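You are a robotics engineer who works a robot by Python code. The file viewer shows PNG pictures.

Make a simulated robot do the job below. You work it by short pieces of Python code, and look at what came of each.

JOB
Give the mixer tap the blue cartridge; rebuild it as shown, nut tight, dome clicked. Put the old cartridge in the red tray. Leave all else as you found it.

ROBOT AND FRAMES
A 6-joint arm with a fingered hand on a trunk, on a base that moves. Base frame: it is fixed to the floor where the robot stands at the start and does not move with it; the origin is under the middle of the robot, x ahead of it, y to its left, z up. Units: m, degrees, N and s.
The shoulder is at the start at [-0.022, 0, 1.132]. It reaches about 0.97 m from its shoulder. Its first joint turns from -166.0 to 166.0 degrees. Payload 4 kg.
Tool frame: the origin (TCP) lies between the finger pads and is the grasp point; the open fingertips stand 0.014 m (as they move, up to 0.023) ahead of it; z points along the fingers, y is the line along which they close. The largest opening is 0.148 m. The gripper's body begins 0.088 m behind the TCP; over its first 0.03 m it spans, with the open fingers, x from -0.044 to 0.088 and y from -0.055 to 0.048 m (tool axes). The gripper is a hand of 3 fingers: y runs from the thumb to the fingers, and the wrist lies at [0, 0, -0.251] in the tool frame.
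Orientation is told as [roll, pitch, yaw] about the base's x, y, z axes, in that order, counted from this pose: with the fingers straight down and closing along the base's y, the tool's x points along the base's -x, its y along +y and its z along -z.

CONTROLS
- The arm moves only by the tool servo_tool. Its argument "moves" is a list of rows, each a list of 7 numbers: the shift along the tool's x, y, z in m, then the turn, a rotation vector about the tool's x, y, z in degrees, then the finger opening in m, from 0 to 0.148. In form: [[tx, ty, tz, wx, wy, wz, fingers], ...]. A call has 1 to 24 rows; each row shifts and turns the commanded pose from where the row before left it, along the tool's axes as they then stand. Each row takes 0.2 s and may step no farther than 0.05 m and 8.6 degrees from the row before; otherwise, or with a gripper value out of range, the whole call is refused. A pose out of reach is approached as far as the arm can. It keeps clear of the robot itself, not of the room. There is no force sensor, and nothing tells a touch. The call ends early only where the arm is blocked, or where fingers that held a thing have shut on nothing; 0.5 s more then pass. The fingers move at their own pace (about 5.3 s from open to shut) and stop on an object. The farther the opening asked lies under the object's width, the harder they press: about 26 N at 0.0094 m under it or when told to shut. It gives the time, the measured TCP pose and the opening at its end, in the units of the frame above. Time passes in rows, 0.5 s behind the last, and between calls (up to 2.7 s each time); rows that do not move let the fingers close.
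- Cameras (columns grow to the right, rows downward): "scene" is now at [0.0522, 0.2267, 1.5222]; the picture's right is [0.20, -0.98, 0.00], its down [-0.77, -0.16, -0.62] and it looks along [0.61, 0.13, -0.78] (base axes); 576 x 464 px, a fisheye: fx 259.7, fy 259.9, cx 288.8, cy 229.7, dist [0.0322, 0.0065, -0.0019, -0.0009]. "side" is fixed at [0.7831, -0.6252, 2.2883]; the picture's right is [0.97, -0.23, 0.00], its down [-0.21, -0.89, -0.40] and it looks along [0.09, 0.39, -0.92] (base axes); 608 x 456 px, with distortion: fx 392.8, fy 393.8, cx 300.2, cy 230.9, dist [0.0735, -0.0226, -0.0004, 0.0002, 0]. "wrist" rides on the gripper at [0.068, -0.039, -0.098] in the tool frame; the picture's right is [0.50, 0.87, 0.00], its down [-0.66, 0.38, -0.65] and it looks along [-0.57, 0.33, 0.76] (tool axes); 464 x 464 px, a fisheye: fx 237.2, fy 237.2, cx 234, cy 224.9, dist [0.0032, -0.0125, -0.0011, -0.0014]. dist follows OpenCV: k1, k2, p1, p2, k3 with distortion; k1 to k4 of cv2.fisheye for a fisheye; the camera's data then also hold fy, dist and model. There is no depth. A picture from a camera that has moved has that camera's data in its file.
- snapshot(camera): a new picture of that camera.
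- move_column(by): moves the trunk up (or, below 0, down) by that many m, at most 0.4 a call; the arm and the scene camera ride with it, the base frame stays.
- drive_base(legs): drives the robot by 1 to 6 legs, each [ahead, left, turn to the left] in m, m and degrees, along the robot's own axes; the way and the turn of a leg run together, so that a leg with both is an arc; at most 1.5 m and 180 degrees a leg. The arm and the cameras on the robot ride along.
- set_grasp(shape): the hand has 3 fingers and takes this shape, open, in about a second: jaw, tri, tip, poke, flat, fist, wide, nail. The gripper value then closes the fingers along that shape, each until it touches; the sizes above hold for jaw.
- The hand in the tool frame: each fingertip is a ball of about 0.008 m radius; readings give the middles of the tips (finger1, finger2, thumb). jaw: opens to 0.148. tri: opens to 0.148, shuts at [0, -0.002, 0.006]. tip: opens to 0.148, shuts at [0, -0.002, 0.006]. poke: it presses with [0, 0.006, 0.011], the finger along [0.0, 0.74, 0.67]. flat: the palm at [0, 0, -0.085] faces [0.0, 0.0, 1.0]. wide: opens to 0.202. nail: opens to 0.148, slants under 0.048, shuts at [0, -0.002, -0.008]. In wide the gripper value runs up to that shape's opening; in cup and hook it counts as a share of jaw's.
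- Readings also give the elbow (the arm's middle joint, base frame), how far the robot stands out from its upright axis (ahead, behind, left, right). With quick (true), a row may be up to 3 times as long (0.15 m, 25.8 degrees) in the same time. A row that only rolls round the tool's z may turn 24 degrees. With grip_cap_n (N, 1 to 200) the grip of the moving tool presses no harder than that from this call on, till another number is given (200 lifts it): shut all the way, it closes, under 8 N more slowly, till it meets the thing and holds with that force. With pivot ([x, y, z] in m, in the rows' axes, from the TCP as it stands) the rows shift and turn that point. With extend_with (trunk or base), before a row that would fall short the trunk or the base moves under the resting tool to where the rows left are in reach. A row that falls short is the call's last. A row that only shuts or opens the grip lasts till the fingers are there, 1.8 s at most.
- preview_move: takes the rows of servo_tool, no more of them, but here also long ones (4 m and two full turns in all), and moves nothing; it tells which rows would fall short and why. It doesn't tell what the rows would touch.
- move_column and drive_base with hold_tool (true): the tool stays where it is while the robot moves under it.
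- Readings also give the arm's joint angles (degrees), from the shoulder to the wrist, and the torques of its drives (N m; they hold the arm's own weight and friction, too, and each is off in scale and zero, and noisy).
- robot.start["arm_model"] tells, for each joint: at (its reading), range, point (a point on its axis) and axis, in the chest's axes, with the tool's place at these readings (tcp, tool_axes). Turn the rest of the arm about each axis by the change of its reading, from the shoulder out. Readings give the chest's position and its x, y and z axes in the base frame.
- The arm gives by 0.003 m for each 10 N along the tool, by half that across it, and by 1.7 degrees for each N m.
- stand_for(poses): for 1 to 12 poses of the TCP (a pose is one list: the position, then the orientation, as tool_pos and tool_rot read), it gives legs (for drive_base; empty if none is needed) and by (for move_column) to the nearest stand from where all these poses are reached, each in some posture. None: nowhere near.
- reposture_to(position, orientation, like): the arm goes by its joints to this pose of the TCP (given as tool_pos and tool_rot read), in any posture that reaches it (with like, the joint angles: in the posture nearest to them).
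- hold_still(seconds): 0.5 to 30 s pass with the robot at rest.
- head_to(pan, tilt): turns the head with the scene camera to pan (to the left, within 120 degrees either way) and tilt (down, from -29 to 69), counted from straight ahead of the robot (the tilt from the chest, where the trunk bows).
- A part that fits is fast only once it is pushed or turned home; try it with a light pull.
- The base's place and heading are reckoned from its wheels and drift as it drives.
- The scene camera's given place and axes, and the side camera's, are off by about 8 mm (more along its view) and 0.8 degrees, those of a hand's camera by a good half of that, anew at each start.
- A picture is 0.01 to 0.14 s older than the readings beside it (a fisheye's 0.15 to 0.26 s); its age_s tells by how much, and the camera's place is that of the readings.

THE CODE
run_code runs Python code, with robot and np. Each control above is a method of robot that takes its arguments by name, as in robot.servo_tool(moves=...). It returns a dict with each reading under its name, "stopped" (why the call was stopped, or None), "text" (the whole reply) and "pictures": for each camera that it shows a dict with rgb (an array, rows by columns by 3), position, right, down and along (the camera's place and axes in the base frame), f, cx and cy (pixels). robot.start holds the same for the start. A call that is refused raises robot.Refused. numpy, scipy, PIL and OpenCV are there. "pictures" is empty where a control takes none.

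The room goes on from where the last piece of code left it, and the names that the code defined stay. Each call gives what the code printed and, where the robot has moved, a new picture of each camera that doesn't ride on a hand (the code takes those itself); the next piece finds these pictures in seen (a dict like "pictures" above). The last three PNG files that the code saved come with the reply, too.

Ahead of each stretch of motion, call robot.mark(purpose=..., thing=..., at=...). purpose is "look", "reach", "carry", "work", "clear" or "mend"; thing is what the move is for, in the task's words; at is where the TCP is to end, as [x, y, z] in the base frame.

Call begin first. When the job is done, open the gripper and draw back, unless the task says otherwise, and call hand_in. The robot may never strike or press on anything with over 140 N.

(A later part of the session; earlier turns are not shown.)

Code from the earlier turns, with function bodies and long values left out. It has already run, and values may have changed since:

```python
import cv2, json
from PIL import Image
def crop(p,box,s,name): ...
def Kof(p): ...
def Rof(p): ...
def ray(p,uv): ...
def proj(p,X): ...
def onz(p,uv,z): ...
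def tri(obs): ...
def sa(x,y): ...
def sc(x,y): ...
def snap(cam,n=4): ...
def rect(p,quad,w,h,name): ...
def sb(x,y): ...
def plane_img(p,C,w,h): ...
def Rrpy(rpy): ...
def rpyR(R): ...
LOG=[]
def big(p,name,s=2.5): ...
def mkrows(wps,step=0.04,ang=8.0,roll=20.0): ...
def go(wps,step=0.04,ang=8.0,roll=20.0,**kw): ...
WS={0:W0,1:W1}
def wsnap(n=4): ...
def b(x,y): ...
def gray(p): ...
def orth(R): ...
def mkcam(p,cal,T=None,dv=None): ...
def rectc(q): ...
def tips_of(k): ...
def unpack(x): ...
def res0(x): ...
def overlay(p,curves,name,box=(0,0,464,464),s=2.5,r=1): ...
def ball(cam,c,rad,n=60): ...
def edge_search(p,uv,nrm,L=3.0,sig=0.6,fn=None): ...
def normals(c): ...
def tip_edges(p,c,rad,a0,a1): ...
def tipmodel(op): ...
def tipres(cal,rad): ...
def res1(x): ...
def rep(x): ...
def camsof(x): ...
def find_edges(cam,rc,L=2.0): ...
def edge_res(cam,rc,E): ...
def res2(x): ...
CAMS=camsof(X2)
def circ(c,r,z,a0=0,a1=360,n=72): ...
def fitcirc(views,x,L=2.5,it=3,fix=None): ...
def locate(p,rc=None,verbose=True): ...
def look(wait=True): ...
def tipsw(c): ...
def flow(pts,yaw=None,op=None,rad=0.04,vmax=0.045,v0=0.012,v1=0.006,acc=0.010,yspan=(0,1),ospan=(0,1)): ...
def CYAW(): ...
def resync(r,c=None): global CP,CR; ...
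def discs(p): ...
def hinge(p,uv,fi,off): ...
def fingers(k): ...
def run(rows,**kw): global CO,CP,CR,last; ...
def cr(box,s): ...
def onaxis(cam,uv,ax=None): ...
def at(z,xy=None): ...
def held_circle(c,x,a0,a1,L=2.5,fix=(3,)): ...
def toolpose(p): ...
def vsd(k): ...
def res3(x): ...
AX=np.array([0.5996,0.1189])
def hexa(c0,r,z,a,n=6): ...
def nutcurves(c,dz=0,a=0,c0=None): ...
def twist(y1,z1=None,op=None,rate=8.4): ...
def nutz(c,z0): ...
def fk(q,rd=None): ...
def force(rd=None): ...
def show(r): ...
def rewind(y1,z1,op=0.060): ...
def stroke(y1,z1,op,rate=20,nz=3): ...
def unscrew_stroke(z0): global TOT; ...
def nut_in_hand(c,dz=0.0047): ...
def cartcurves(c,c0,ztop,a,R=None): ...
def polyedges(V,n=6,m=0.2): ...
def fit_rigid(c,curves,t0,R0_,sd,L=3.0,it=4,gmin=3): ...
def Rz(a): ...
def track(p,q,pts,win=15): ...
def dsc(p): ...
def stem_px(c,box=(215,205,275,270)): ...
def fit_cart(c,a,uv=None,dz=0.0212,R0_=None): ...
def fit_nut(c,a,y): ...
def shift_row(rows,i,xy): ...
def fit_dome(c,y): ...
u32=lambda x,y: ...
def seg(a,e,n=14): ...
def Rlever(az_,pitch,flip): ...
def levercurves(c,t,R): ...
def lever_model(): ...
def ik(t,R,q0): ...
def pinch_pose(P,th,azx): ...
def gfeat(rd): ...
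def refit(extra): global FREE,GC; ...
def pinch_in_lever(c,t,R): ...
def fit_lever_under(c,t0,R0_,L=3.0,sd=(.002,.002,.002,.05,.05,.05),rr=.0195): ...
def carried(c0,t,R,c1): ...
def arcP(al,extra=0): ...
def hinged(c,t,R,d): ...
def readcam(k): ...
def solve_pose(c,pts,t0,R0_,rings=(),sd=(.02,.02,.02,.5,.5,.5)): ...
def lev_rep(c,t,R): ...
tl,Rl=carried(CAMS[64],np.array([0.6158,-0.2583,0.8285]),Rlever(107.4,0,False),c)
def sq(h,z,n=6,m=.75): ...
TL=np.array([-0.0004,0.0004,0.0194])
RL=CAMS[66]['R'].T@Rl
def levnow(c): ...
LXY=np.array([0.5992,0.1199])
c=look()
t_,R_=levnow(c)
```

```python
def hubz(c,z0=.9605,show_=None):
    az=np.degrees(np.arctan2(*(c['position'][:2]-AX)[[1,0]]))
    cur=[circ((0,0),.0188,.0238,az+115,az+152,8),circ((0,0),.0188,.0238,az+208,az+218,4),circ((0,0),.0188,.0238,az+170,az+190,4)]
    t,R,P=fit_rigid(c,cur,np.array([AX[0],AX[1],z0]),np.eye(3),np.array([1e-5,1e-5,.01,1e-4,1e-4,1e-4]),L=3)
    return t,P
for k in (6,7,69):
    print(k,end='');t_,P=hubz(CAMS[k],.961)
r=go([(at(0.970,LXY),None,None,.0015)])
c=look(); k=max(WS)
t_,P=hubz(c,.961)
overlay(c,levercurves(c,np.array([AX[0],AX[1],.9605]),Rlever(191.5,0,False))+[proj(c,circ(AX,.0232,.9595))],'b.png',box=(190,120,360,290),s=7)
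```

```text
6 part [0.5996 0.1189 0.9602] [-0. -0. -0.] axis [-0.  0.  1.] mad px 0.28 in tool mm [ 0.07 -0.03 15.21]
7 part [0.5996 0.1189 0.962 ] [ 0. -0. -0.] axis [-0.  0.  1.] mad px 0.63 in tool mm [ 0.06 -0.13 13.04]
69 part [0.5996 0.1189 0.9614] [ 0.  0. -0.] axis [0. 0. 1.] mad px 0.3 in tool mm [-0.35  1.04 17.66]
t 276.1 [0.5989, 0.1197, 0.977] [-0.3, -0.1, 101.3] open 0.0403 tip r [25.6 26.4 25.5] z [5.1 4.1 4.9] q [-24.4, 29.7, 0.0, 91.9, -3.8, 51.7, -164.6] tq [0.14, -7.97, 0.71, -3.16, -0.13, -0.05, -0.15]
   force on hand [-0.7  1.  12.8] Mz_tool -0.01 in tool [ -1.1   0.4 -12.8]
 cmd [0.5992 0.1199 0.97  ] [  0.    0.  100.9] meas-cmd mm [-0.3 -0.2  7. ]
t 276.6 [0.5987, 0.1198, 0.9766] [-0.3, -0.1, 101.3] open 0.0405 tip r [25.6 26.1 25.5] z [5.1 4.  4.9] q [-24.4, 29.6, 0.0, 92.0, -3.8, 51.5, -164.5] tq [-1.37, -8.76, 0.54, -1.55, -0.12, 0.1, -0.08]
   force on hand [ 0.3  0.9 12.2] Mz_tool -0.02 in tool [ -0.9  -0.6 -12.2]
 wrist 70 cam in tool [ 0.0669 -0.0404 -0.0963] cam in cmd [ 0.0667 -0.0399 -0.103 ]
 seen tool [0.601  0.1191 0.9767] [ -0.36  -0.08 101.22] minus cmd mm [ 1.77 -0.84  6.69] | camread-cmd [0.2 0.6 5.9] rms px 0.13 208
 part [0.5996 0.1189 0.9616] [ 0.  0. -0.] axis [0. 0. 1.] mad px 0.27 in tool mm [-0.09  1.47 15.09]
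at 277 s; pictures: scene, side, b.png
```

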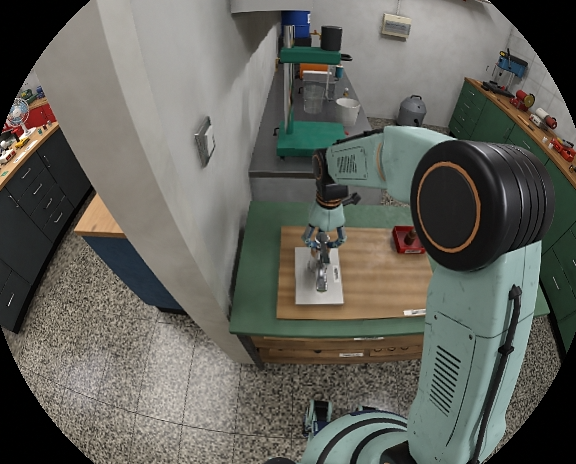

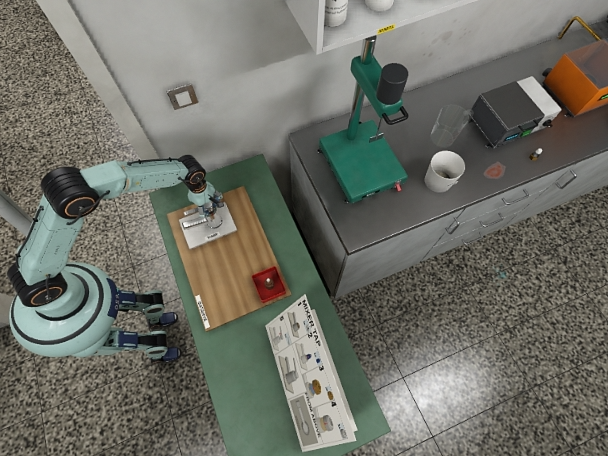

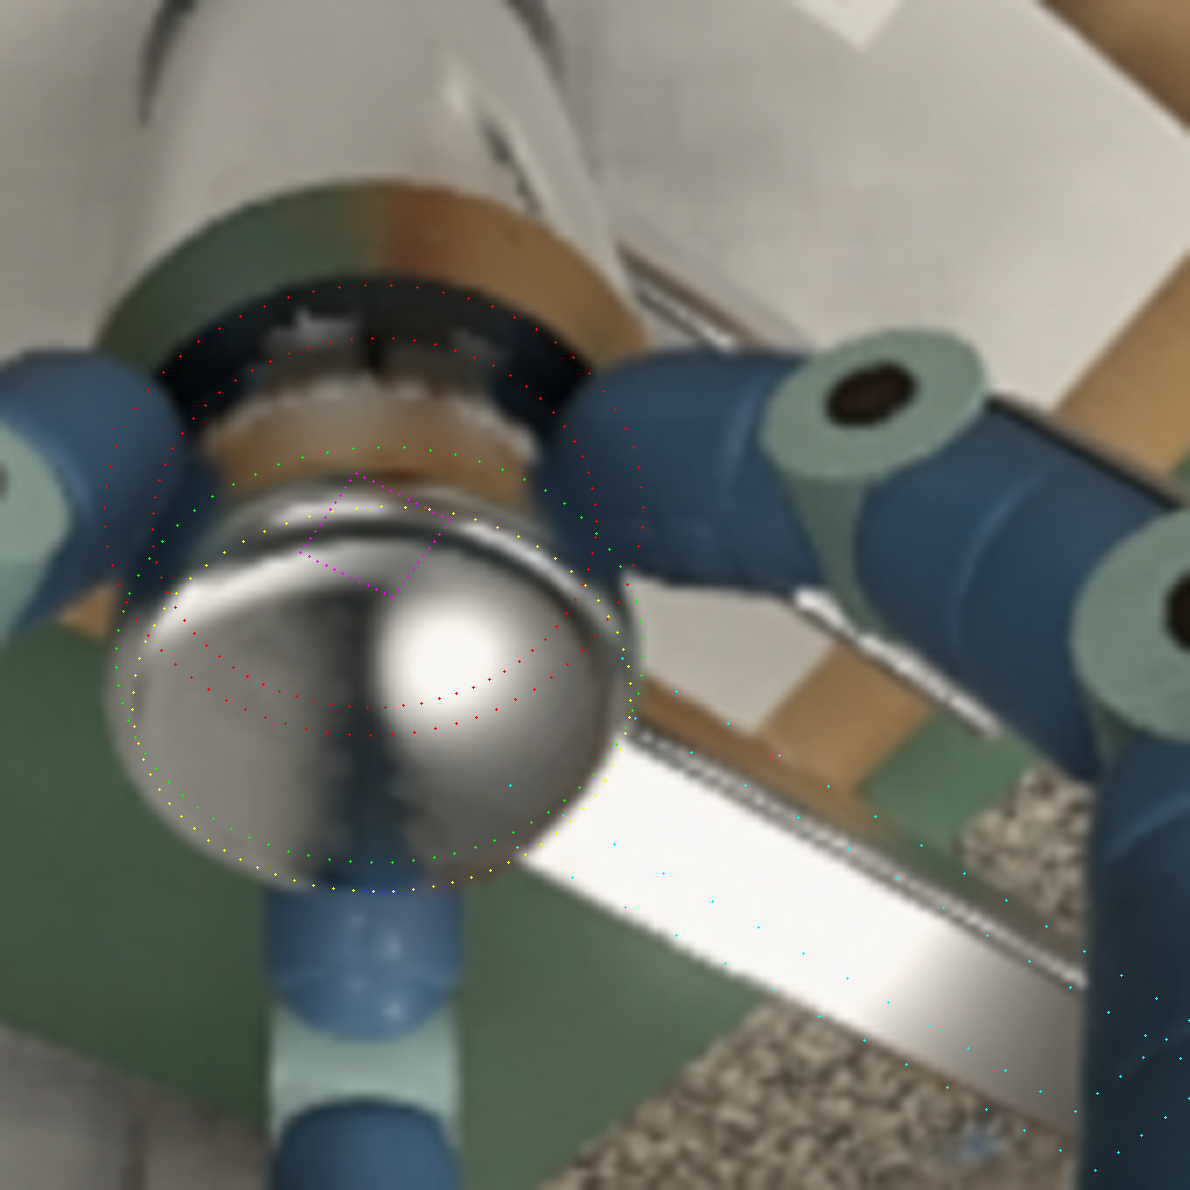

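```python
ims=[]
for k in (6,7,69,70):
    q=CAMS[k]; az=np.degrees(np.arctan2(*(q['position'][:2]-AX)[[1,0]]))
    print(k,q['t'])
    xd=fitcirc([(q,az-60,az-28),(q,az+28,az+60)],[AX[0],AX[1],.9575,.0232],L=2.5,fix=[2,3])
    cur=[circ((0,0),.0188,.0238,az+100,az+160,12),circ((0,0),.0188,.0238,az+200,az+212,4),circ((0,0),.0188,.0238,az+170,az+190,5)]
    t,R,P=fit_rigid(q,cur,np.array([xd[0],xd[1],.961]),np.eye(3),np.array([1e-5,1e-5,.01,1e-4,1e-4,1e-4]),L=2)
    # picture redrawn on the upright plane through the tap's axis
    e=np.array([-np.sin(np.radians(az)),np.cos(np.radians(az)),0])
    S,Z=np.meshgrid(np.linspace(-.03,.03,300),np.linspace(1.015,.895,600))
    X=np.array([xd[0],xd[1],0])+S[...,None]*e+Z[...,None]*np.array([0,0,1.])
    uv=proj(q,X.reshape(-1,3)).reshape(600,300,2).astype(np.float32)
    ims.append(cv2.remap(q['rgb'],uv[...,0],uv[...,1],cv2.INTER_CUBIC))
im=np.hstack(ims); im[::25,::4]=(255,0,0)
Image.fromarray(cv2.resize(im,None,fx=1.5,fy=1.5)).save('a.png')
```

```text
6 [0.5996 0.1189 0.9754]
circle [0.5994 0.1191 0.9575 0.0232] mad mm 0.19 11
 part [0.5994 0.1191 0.9603] [0. 0. 0.] axis [ 0. -0.  1.] mad px 0.43 in tool mm [ 0.32  0.14 15.09]
7 [0.5997 0.119  0.9751]
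circle [0.5997 0.1192 0.9575 0.0232] mad mm 0.09 8
 part [0.5997 0.1192 0.9613] [-0. -0. -0.] axis [-0.  0.  1.] mad px 0.6 in tool mm [ 0.02  0.2  13.77]
69 [0.6007 0.1187 0.9791]
circle [0.5997 0.1187 0.9575 0.0232] mad mm 0.06 10
 part [0.5997 0.1187 0.9616] [-0.  0. -0.] axis [0. 0. 1.] mad px 0.3 in tool mm [-0.1   1.03 17.48]
70 [0.601  0.1191 0.9767]
circle [0.5996 0.1189 0.9575 0.0232] mad mm 0.04 9
 part [0.5996 0.1189 0.9616] [-0.  0. -0.] axis [0. 0. 1.] mad px 0.2 in tool mm [-0.04  1.43 15.11]
at 277 s; pictures: a.png
```

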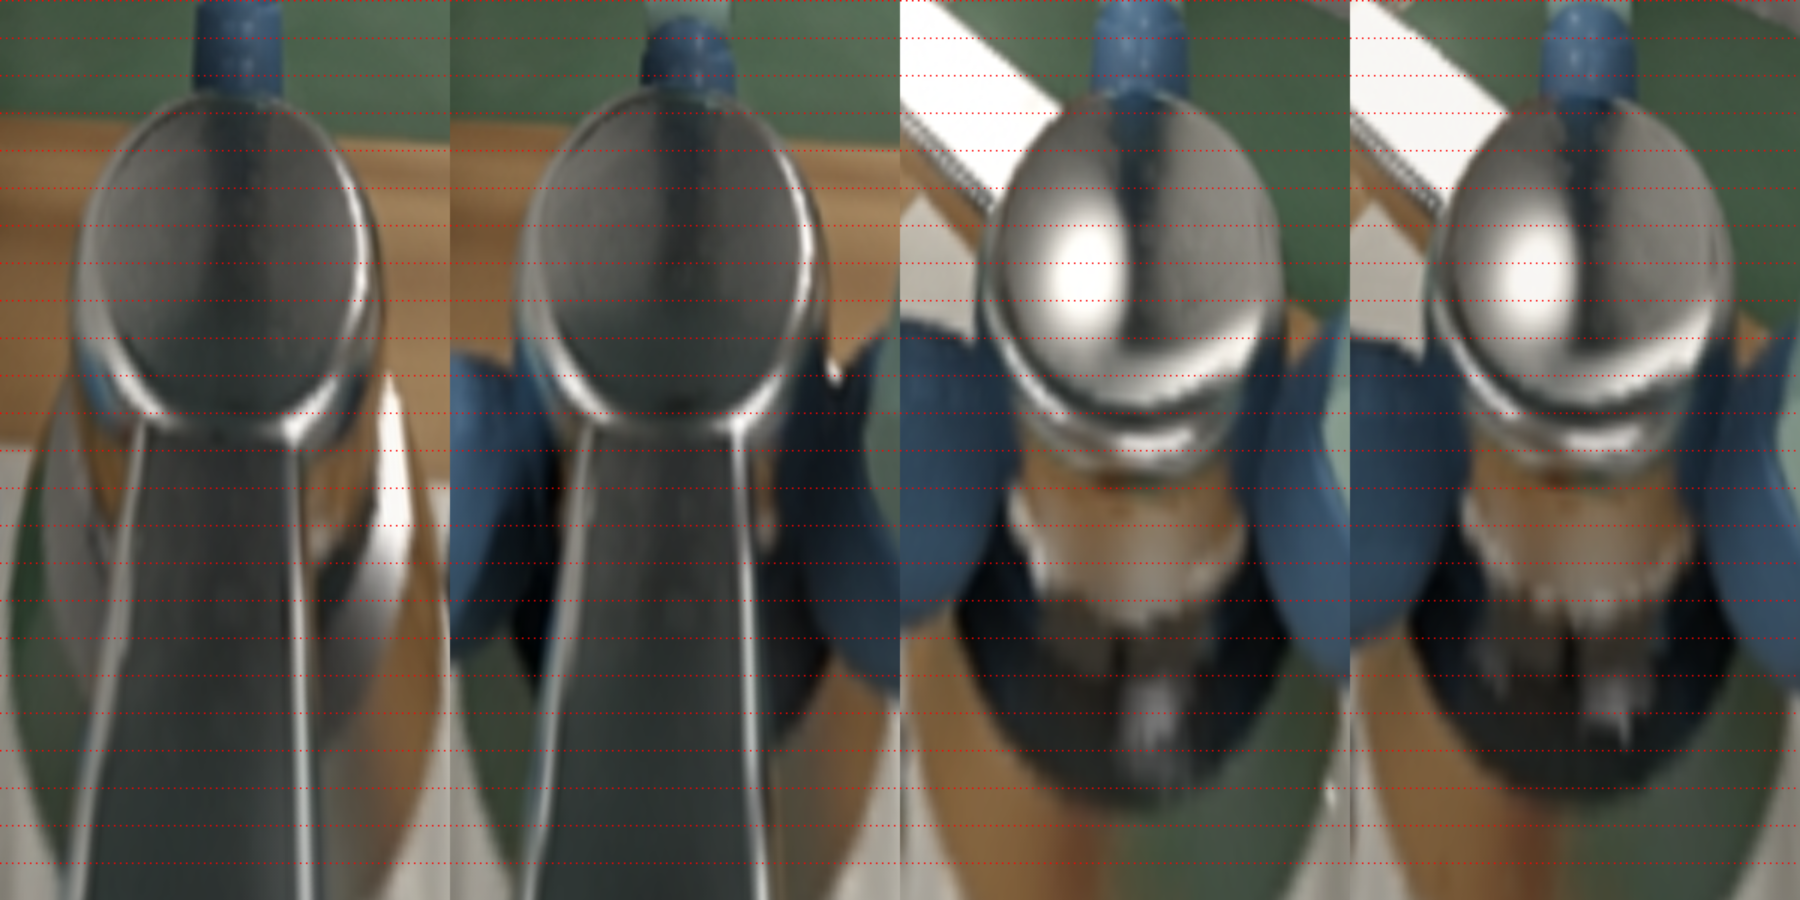

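```python
for i,l in enumerate(LOG[:30]):
    try: print(i,l.get('time'),l['tool_pos'],l.get('opening'),l.get('CP'),force(l)[0].round(1))
    except Exception as e: print(i,list(l)[:20],e)
s=snap('side',8)
im=crop(s,(255,285,365,455),7,'a.png')
Image.fromarray(np.rot90(im,1)).save('a.png')
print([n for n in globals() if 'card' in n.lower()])
import glob,os; print(sorted(glob.glob('*.png')))
```

```text
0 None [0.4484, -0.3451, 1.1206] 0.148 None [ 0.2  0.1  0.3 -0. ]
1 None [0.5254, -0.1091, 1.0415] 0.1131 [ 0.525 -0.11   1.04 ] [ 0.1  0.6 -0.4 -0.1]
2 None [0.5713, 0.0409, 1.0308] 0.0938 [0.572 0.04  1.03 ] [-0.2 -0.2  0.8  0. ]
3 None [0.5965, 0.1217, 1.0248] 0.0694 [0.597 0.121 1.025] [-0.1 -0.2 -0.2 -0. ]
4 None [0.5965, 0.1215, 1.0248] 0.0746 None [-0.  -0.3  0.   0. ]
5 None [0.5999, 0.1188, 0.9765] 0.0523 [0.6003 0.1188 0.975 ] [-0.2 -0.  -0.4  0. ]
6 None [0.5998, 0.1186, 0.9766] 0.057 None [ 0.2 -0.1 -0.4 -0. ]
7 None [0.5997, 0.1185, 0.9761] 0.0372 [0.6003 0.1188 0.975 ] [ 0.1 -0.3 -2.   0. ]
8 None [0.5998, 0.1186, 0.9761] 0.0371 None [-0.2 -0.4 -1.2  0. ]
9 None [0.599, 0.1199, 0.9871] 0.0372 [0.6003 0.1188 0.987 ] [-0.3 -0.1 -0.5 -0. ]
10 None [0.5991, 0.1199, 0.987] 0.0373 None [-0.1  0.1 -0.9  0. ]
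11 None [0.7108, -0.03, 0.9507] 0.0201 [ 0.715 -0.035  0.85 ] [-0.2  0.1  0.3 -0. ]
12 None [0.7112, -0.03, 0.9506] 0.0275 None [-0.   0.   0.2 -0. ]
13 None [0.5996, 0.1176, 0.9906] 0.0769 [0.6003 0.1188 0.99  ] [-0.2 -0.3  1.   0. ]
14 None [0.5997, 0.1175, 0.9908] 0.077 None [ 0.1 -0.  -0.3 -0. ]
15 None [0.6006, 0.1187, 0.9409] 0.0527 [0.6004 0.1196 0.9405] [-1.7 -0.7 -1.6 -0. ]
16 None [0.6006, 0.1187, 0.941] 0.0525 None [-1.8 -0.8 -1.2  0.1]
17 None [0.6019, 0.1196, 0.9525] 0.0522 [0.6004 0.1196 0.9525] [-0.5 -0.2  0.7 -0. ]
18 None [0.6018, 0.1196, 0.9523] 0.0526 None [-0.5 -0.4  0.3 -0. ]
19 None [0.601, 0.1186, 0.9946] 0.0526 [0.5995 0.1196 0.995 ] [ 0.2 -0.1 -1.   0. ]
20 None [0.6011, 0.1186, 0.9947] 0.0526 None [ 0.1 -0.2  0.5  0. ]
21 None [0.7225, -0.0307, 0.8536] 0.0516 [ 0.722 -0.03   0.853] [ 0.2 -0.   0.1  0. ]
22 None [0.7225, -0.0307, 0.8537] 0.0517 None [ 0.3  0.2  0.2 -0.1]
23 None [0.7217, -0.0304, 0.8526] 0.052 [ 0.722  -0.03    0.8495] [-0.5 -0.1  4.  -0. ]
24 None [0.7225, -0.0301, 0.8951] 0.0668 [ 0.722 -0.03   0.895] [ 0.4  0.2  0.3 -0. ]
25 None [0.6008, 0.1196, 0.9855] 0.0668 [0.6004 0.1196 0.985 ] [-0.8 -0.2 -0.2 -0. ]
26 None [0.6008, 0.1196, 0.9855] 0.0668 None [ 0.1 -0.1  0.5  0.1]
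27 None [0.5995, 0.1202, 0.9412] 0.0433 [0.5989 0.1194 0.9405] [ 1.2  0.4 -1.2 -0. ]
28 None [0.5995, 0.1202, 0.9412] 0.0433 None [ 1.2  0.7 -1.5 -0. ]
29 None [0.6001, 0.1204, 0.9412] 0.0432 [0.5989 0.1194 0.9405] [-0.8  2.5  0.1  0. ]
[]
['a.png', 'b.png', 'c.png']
at 277 s; pictures: a.png
```

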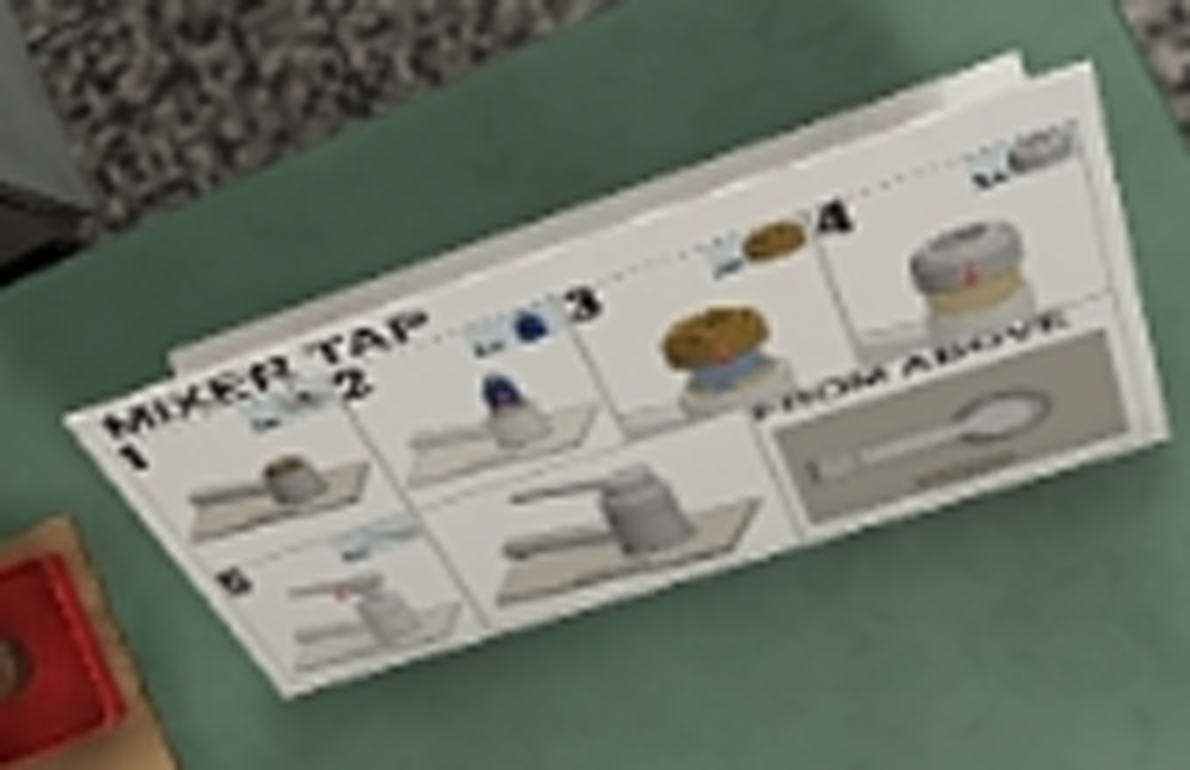

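```python
robot.mark(purpose='work',thing='lever',at=at(0.982,LXY))
r=go([(at(0.982,LXY),None,None,.002)])
c=look(); k=max(WS)
t_,P=hubz(c,.962)
overlay(c,levercurves(c,np.array([AX[0],AX[1],.9605]),Rlever(191.5,0,False))+[proj(c,circ(AX,.0232,.9595))],'b.png',box=(190,120,360,290),s=7)
```

```text
t 278.1 [0.5996, 0.1201, 0.9831] [0.1, 0.0, 101.2] open 0.0389 tip r [25.6 26.6 25.5] z [5.1 5.  4.9] q [-24.5, 29.2, 0.0, 91.7, -3.8, 52.6, -164.5] tq [-2.15, -14.97, 0.68, -7.81, 0.1, -0.09, -0.16]
   force on hand [-0.1 -0.6 -0.8] Mz_tool 0.04 in tool [0.6 0.3 0.8]
 cmd [0.5992 0.1199 0.982 ] [  0.    0.  100.9] meas-cmd mm [0.4 0.2 1.1]
t 278.6 [0.5997, 0.1201, 0.9831] [0.1, 0.0, 101.2] open 0.0387 tip r [25.6 26.6 25.5] z [5.1 5.  4.9] q [-24.5, 29.2, 0.0, 91.7, -3.8, 52.6, -164.5] tq [-2.2, -14.6, -0.02, -7.64, 0.07, -0.05, -0.13]
   force on hand [-0.1 -0.4 -0.2] Mz_tool 0.02 in tool [0.4 0.2 0.2]
 wrist 71 cam in tool [ 0.0683 -0.0393 -0.0969] cam in cmd [ 0.068  -0.0404 -0.0979]
 seen tool [0.6009 0.1188 0.9819] [ -0.02  -0.06 101.21] minus cmd mm [ 1.67 -1.11 -0.1 ] | camread-cmd [ 0.8 -0.1  0.6] rms px 0.13 217
 part [0.5996 0.1189 0.9634] [-0. -0.  0.] axis [-0. -0.  1.] mad px 0.28 in tool mm [-0.34  1.23 18.54]
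at 279 s; pictures: scene, side, b.png
```

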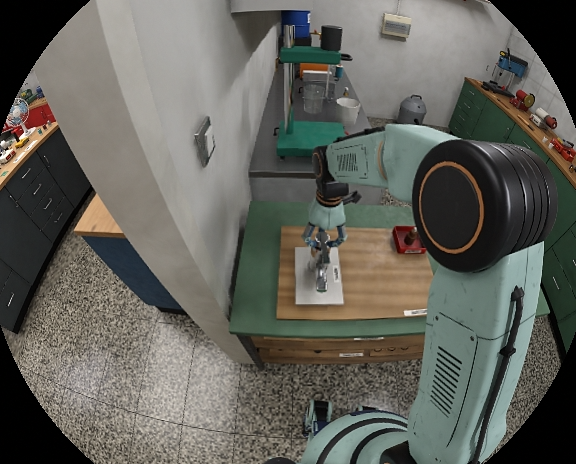

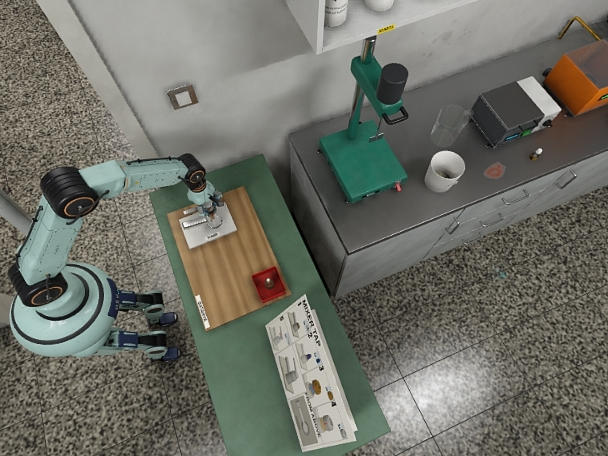

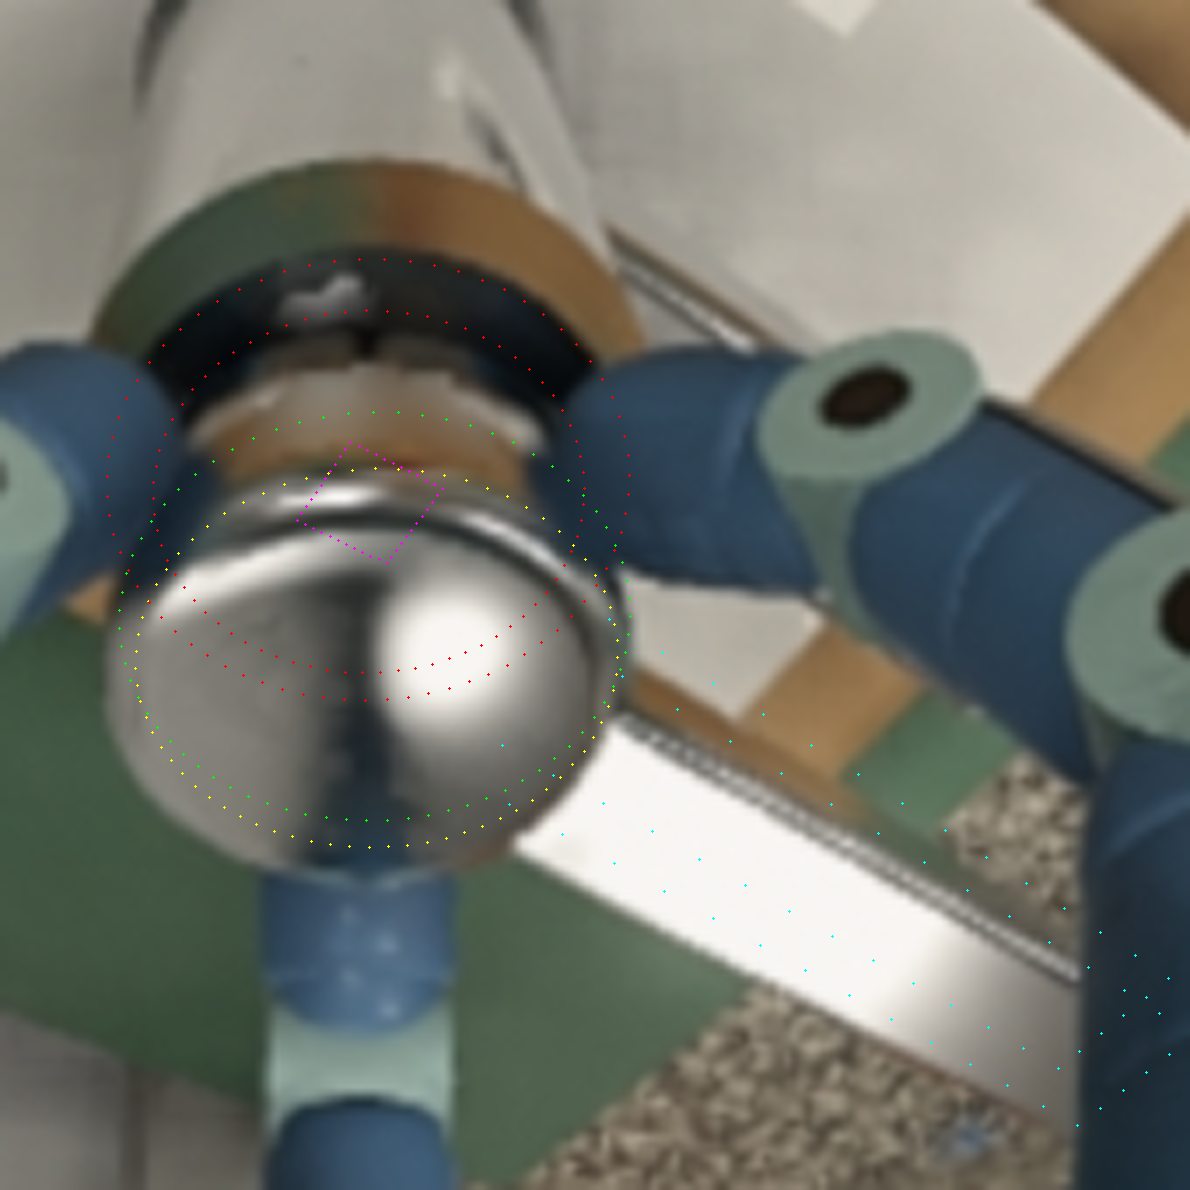

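```python
ims=[]
for k in (5,6,7):
    q=CAMS[k]
    # picture redrawn on the plane of the handle's top face
    Rl0=Rlever(191.4,0,False)
    S,U=np.meshgrid(np.linspace(-.025,.025,400),np.linspace(.1,-.025,1000))
    Xl=np.stack([U,-S,.0215+(U-.018)*(.011/.0708)],-1)
    X=Xl.reshape(-1,3)@Rl0.T+[AX[0],AX[1],.9605]
    uv=proj(q,X).reshape(1000,400,2).astype(np.float32)
    ims.append(cv2.remap(q['rgb'],uv[...,0],uv[...,1],cv2.INTER_CUBIC))
im=np.hstack(ims); im[::40,::4]=(255,0,0); im[::4,::40]=(255,0,0)
Image.fromarray(im).save('a.png')
```

```text
at 279 s; pictures: a.png
```

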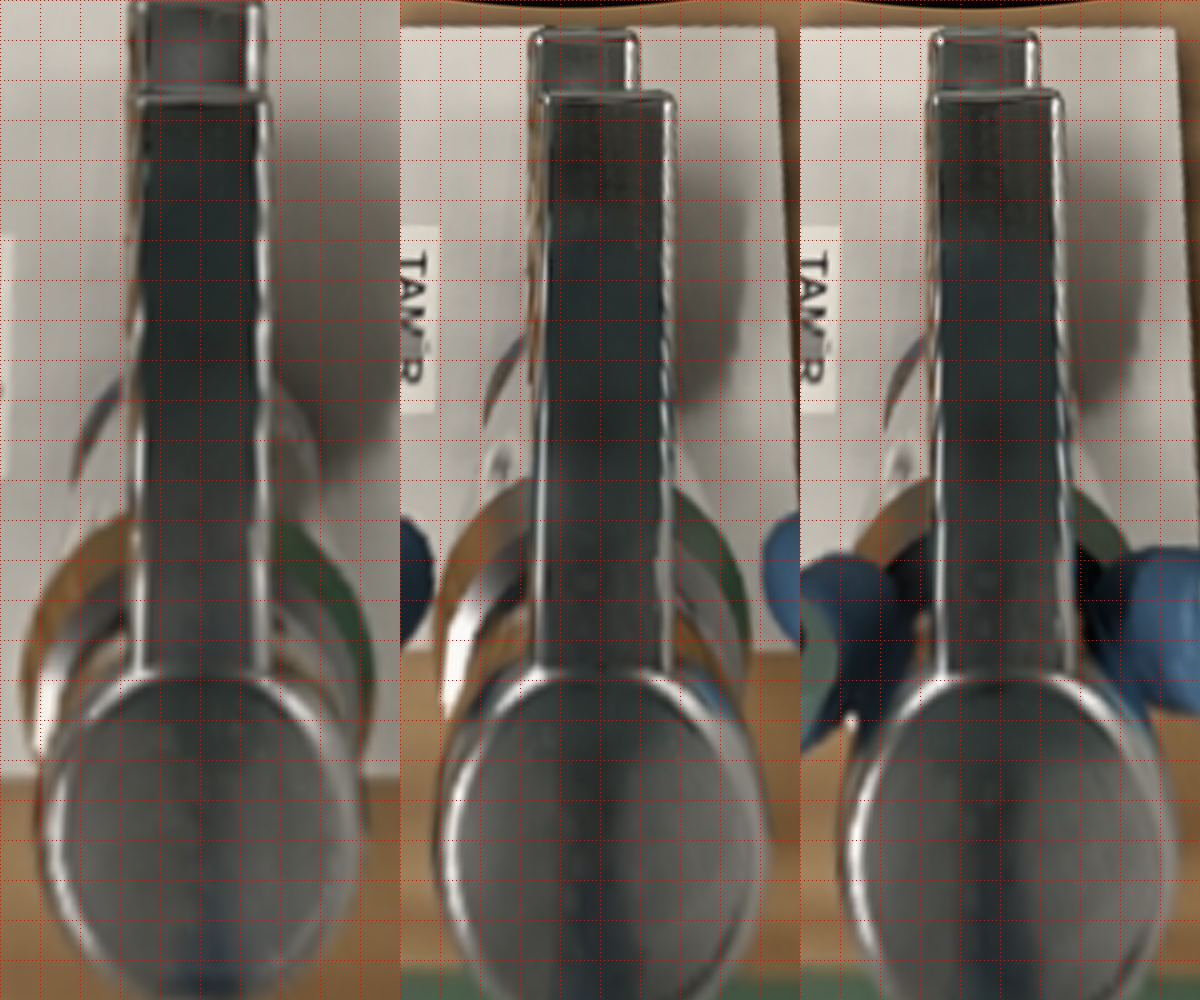

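```python
robot.mark(purpose='work',thing='lever',at=at(1.0,LXY))
r=go(flow([at(1.0,LXY)],vmax=.006,v0=.003,v1=.003,acc=.003))
c=look(); k=max(WS)
az=np.degrees(np.arctan2(*(c['position'][:2]-AX)[[1,0]]))
cur=[circ((0,0),.0188,.0238,az+115,az+152,8),circ((0,0),.0188,.0238,az+208,az+218,4),circ((0,0),.0188,.0238,az+170,az+190,4),circ((0,0),.0202,.019,az+92,az+102,4),circ((0,0),.0202,.019,az-105,az-88,5),circ((0,0),.019,0,az-30,az+30,8)]
for kk in (67,k):
    q=CAMS[kk]
    t,R,P=fit_rigid(q,cur,q['t']+q['R']@(TL-[0,0,0 if kk==67 else .0015]),np.eye(3),np.array([.002,.002,.002,1e-4,1e-4,1e-4]),L=2.5)
overlay(c,P,'b.png',box=(190,120,360,290),s=7)
for i,l in enumerate(LOG):
    f=force(l)[0]
    if abs(f[2])>4: print(i,l['tool_pos'],l.get('opening'),l.get('CP'),f.round(1))
```

```text
t 279.9 [0.5994, 0.1209, 1.0008] [0.1, 0.0, 101.2] open 0.0384 tip r [25.6 26.6 25.5] z [5.1 5.  4.9] q [-24.5, 27.8, 0.0, 90.7, -3.7, 54.9, -164.7] tq [-2.05, -14.6, 0.32, -8.91, 0.02, 0.05, -0.09]
   force on hand [-0.  -0.  -1.4] Mz_tool -0.02 in tool [0.  0.  1.4]
 cmd [0.5992 0.1199 1.    ] [  0.    0.  100.9] meas-cmd mm [0.2 1.  0.8]
t 280.4 [0.5993, 0.1208, 1.0006] [0.1, 0.0, 101.2] open 0.0384 tip r [25.6 26.6 25.5] z [5.1 5.  4.9] q [-24.5, 27.8, 0.0, 90.7, -3.7, 54.9, -164.7] tq [-1.84, -14.32, 0.49, -7.99, -0.02, 0.01, -0.09]
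   force on hand [-0.2  0.2 -0.3] Mz_tool -0.02 in tool [-0.2  0.1  0.3]
 wrist 72 cam in tool [ 0.0683 -0.0409 -0.0975] cam in cmd [ 0.0672 -0.0416 -0.098 ]
 seen tool [0.6011 0.119  1.0003] [ -0.06   0.04 101.25] minus cmd mm [ 1.86 -0.86  0.27] | camread-cmd [1.1 0.7 0.4] rms px 0.2 228
 part [0.5994 0.1195 0.9824] [ 0.  0. -0.] axis [0. 0. 1.] mad px 0.25 in tool mm [-0.43 -0.02 18.61]
 part [0.6003 0.1215 0.9808] [-0. -0. -0.] axis [-0.  0.  1.] mad px 0.37 in tool mm [-2.55  0.3  19.44]
23 [0.7217, -0.0304, 0.8526] 0.052 [ 0.722  -0.03    0.8495] [-0.5 -0.1  4.  -0. ]
36 [0.5991, 0.1189, 0.941] 0.0452 [0.5989 0.1194 0.9405] [-0.9 -0.9 -4.2  0. ]
37 [0.5993, 0.1181, 0.9421] 0.0453 [0.5989 0.1194 0.9435] [-3.1 -1.3 -6.9  0.1]
38 [0.5993, 0.1181, 0.9421] 0.0453 None [-3.2 -1.4 -6.6  0. ]
40 [0.5989, 0.1196, 0.944] 0.045 [0.5989 0.1194 0.9432] [-1.1 -1.2 -4.3  0. ]
41 [0.5989, 0.1196, 0.9442] 0.0445 None [-1.3 -0.5 -5.  -0.1]
42 [0.5998, 0.1186, 0.9449] 0.0442 [0.5989 0.1194 0.944 ] [-0.8 -1.3 -4.4  0. ]
44 [0.5997, 0.1195, 0.9448] 0.0442 None [-0.7 -0.2 -5.2  0. ]
46 [0.5978, 0.1196, 0.9456] 0.045 [0.5989 0.1194 0.9447] [-2.9 -1.5 -4.5 -0. ]
47 [0.5991, 0.1193, 0.9445] 0.0446 [0.5989 0.1194 0.9454] [-0.6 -3.5 -4.7  0.1]
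48 [0.5999, 0.1197, 0.9457] 0.0442 [0.5989 0.1194 0.9461] [-0.  -0.5 -5.  -0. ]
49 [0.5999, 0.1197, 0.9458] 0.0445 None [-0.6 -0.3 -5.1  0. ]
82 [0.5999, 0.1172, 0.9574] 0.0194 [0.5997 0.1166 0.951 ] [-0.9 -0.9 12.6 -0. ]
83 [0.5999, 0.1171, 0.9574] 0.0194 None [ 0.1 -0.4 11.8  0. ]
93 [0.5993, 0.1193, 0.9448] 0.0454 [0.5992 0.1199 0.942 ] [ 0.4 -2.5  5.1  0. ]
94 [0.5993, 0.1194, 0.9449] 0.0454 None [ 0.2 -2.6  4.7  0. ]
104 [0.5993, 0.1198, 0.9383] 0.0457 [0.599  0.1192 0.9392] [ 0.2 -0.5 -4.8  0.1]
110 [0.5992, 0.1179, 0.9384] 0.0461 [0.599  0.1192 0.938 ] [ 0.3 -3.3 -4.1 -0.4]
111 [0.5992, 0.1181, 0.9384] 0.046 None [ 0.2 -3.  -4.8 -0.3]
125 [0.5987, 0.1178, 0.9394] 0.0513 [0.5977 0.1184 0.934 ] [0.7 0.5 9.4 0. ]
126 [0.5986, 0.1178, 0.9392] 0.0521 None [1.9 0.4 8.6 0. ]
127 [0.5978, 0.1188, 0.9399] 0.0518 [0.5977 0.1184 0.93  ] [ 0.5 -0.4 15.3 -0. ]
130 [0.5981, 0.1183, 0.9409] 0.0508 [0.5977 0.1184 0.9438] [ 2.8  0.8 -4.  -0. ]
131 [0.598, 0.1181, 0.9409] 0.0503 None [ 2.6  0.6 -5.1  0. ]
164 [0.5988, 0.1204, 0.9799] 0.037 [0.5992 0.1199 0.977 ] [-1.1 -0.3  4.6 -0. ]
166 [0.5989, 0.1197, 0.977] 0.0403 [0.5992 0.1199 0.97  ] [-0.7  1.  12.8 -0. ]
167 [0.5987, 0.1198, 0.9766] 0.0405 None [ 0.3  0.9 12.2 -0. ]
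at 280 s; pictures: scene, side, b.png
```

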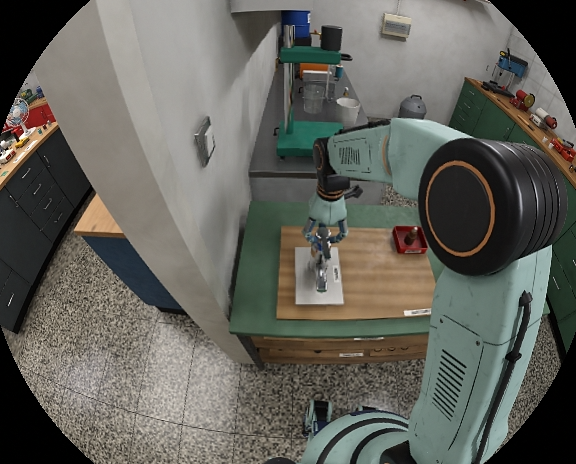

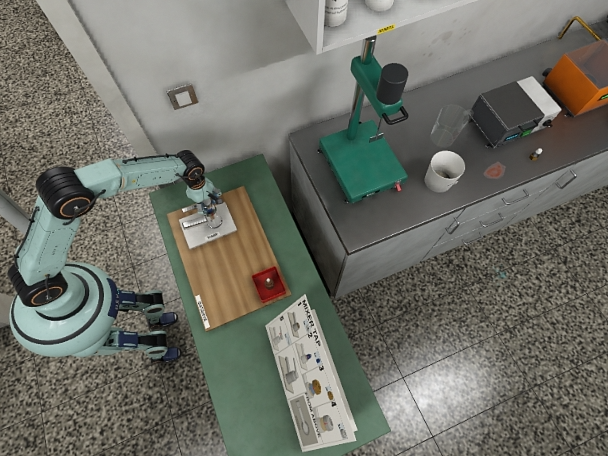

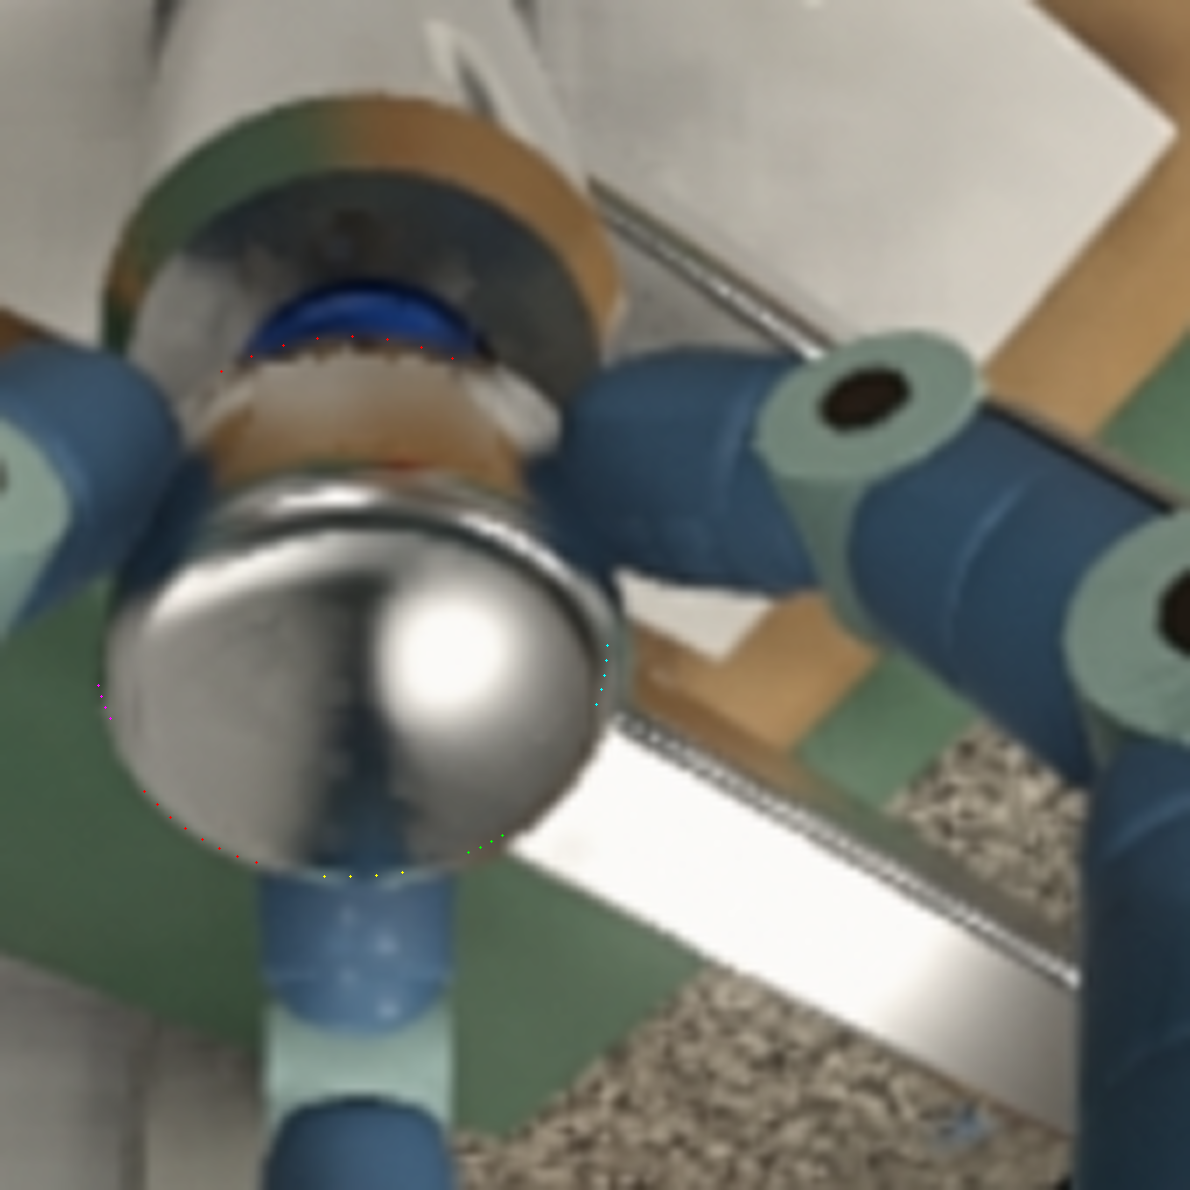

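```python
LXY=np.array([0.5990,0.1198])
robot.mark(purpose='work',thing='lever',at=at(0.975,LXY))
r=go([(at(0.990,LXY),None,None,.002)])
if force()[0][2]<2:
    r=go([(at(0.977,LXY),None,None,.003),(at(0.9645,LXY),None,None,.002)],grip_cap_n=17)
    c=look(); k=max(WS)
    t_,P=hubz(c,.961)
    overlay(c,levercurves(c,np.array([AX[0],AX[1],.9605]),Rlever(191.5,0,False))+[proj(c,circ(AX,.0232,.9575))],'b.png',box=(190,120,360,290),s=7)
```

```text
t 281.8 [0.5983, 0.1194, 0.991] [0.1, 0.0, 101.2] open 0.0385 tip r [25.6 25.9 25.5] z [5.1 5.2 4.9] q [-24.5, 28.6, 0.0, 91.4, -3.7, 53.6, -164.6] tq [-2.06, -14.88, 0.58, -7.64, -0.05, -0.1, -0.02]
   force on hand [-0.6  0.2 -0.6] Mz_tool -0.07 in tool [-0.3  0.5  0.6]
 cmd [0.599  0.1198 0.99  ] [  0.    0.  100.9] meas-cmd mm [-0.7 -0.4  1. ]
t 284.4 [0.6003, 0.1195, 0.9766] [-0.5, -0.2, 101.3] open 0.0396 tip r [24.6 25.7 24.2] z [4.8 4.9 4.7] q [-24.4, 29.8, 0.0, 91.9, -3.7, 51.4, -164.6] tq [-1.27, -3.42, 0.44, 0.78, -0.06, -0.3, -0.1]
   force on hand [-1.  -0.1 22.4] Mz_tool -0.0 in tool [ -0.1   0.8 -22.4]
 cmd [0.599  0.1198 0.9645] [  0.    0.  100.9] meas-cmd mm [ 1.3 -0.3 12.1]
t 284.9 [0.6003, 0.1194, 0.9764] [-0.4, -0.2, 101.3] open 0.0394 tip r [24.6 25.7 24.2] z [4.8 4.9 4.7] q [-24.4, 29.8, 0.0, 91.9, -3.7, 51.4, -164.6] tq [-1.37, -4.0, 0.37, 0.53, 0.03, -0.28, -0.13]
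   force on hand [-0.7 -0.5 21.4] Mz_tool 0.02 in tool [  0.3   0.6 -21.4]
 wrist 73 cam in tool [ 0.0669 -0.0394 -0.0982] cam in cmd [ 0.0676 -0.0403 -0.1101]
 seen tool [0.6013 0.1187 0.9757] [ -0.44  -0.27 101.21] minus cmd mm [ 2.34 -1.12 11.21] | camread-cmd [ 1.4  0.  12.1] rms px 0.12 215
 part [0.5996 0.1189 0.9615] [ 0.  0. -0.] axis [0. 0. 1.] mad px 0.26 in tool mm [-0.49  1.77 14.24]
at 285 s; pictures: scene, side, b.png
```

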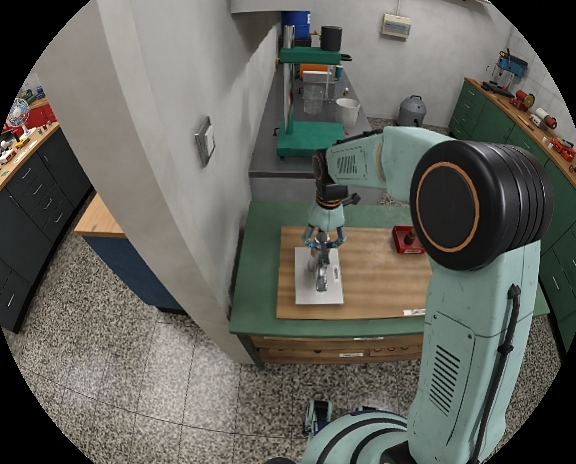

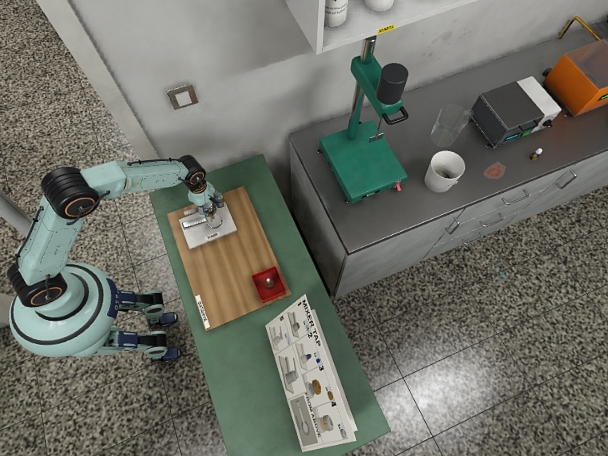

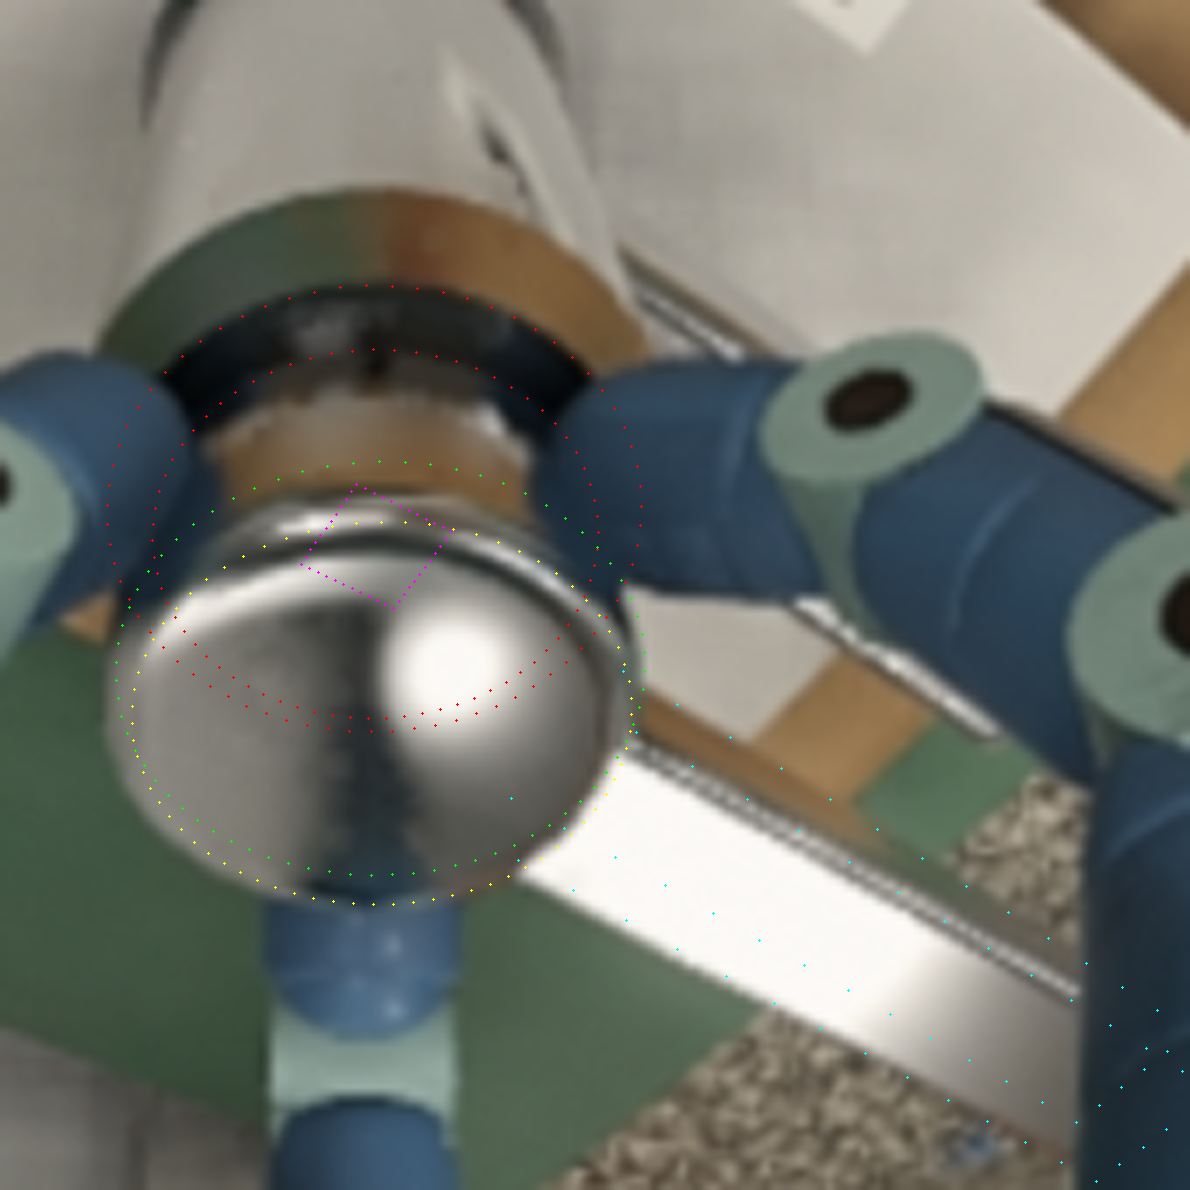

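```python
robot.mark(purpose='work',thing='lever',at=at(0.980,LXY))
r=go([(at(0.977,LXY),None,None,.003),(at(0.980,LXY),None,None,.001)])
c=look(); k=max(WS)
t_,P=hubz(c,.962)
overlay(c,levercurves(c,np.array([AX[0],AX[1],.9605]),Rlever(191.5,0,False))+[proj(c,circ(AX,.0232,.9575))],'b.png',box=(190,120,360,290),s=7)
```

```text
t 286.8 [0.5989, 0.1205, 0.979] [0.1, 0.0, 101.2] open 0.0391 tip r [25.  25.7 25.1] z [5.3 4.9 5. ] q [-24.4, 29.4, 0.0, 91.9, -3.8, 52.2, -164.6] tq [-2.03, -14.93, 0.34, -8.03, 0.06, 0.06, -0.12]
   force on hand [ 0.2 -0.1 -1.2] Mz_tool 0.0 in tool [ 0.2 -0.2  1.2]
 cmd [0.599  0.1198 0.98  ] [  0.    0.  100.9] meas-cmd mm [-0.1  0.7 -1. ]
t 287.3 [0.599, 0.1206, 0.9791] [0.1, 0.0, 101.2] open 0.0391 tip r [25.  25.7 25.1] z [5.3 4.9 5. ] q [-24.4, 29.4, 0.0, 91.9, -3.8, 52.2, -164.6] tq [-1.8, -14.19, 0.04, -7.73, -0.05, -0.06, -0.15]
   force on hand [-0.4  0.1  0.4] Mz_tool 0.04 in tool [-0.1  0.4 -0.4]
 wrist 74 cam in tool [ 0.0692 -0.039  -0.0973] cam in cmd [ 0.0682 -0.0397 -0.0963]
 seen tool [0.6008 0.1184 0.9793] [ -0.03  -0.1  101.18] minus cmd mm [ 1.8  -1.37 -0.67] | camread-cmd [ 0.2  0.  -1.1] rms px 0.19 217
 part [0.5996 0.1189 0.9631] [-0.  0. -0.] axis [0. 0. 1.] mad px 0.12 in tool mm [-0.67  1.1  16.19]
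at 287 s; pictures: scene, side, b.png
```

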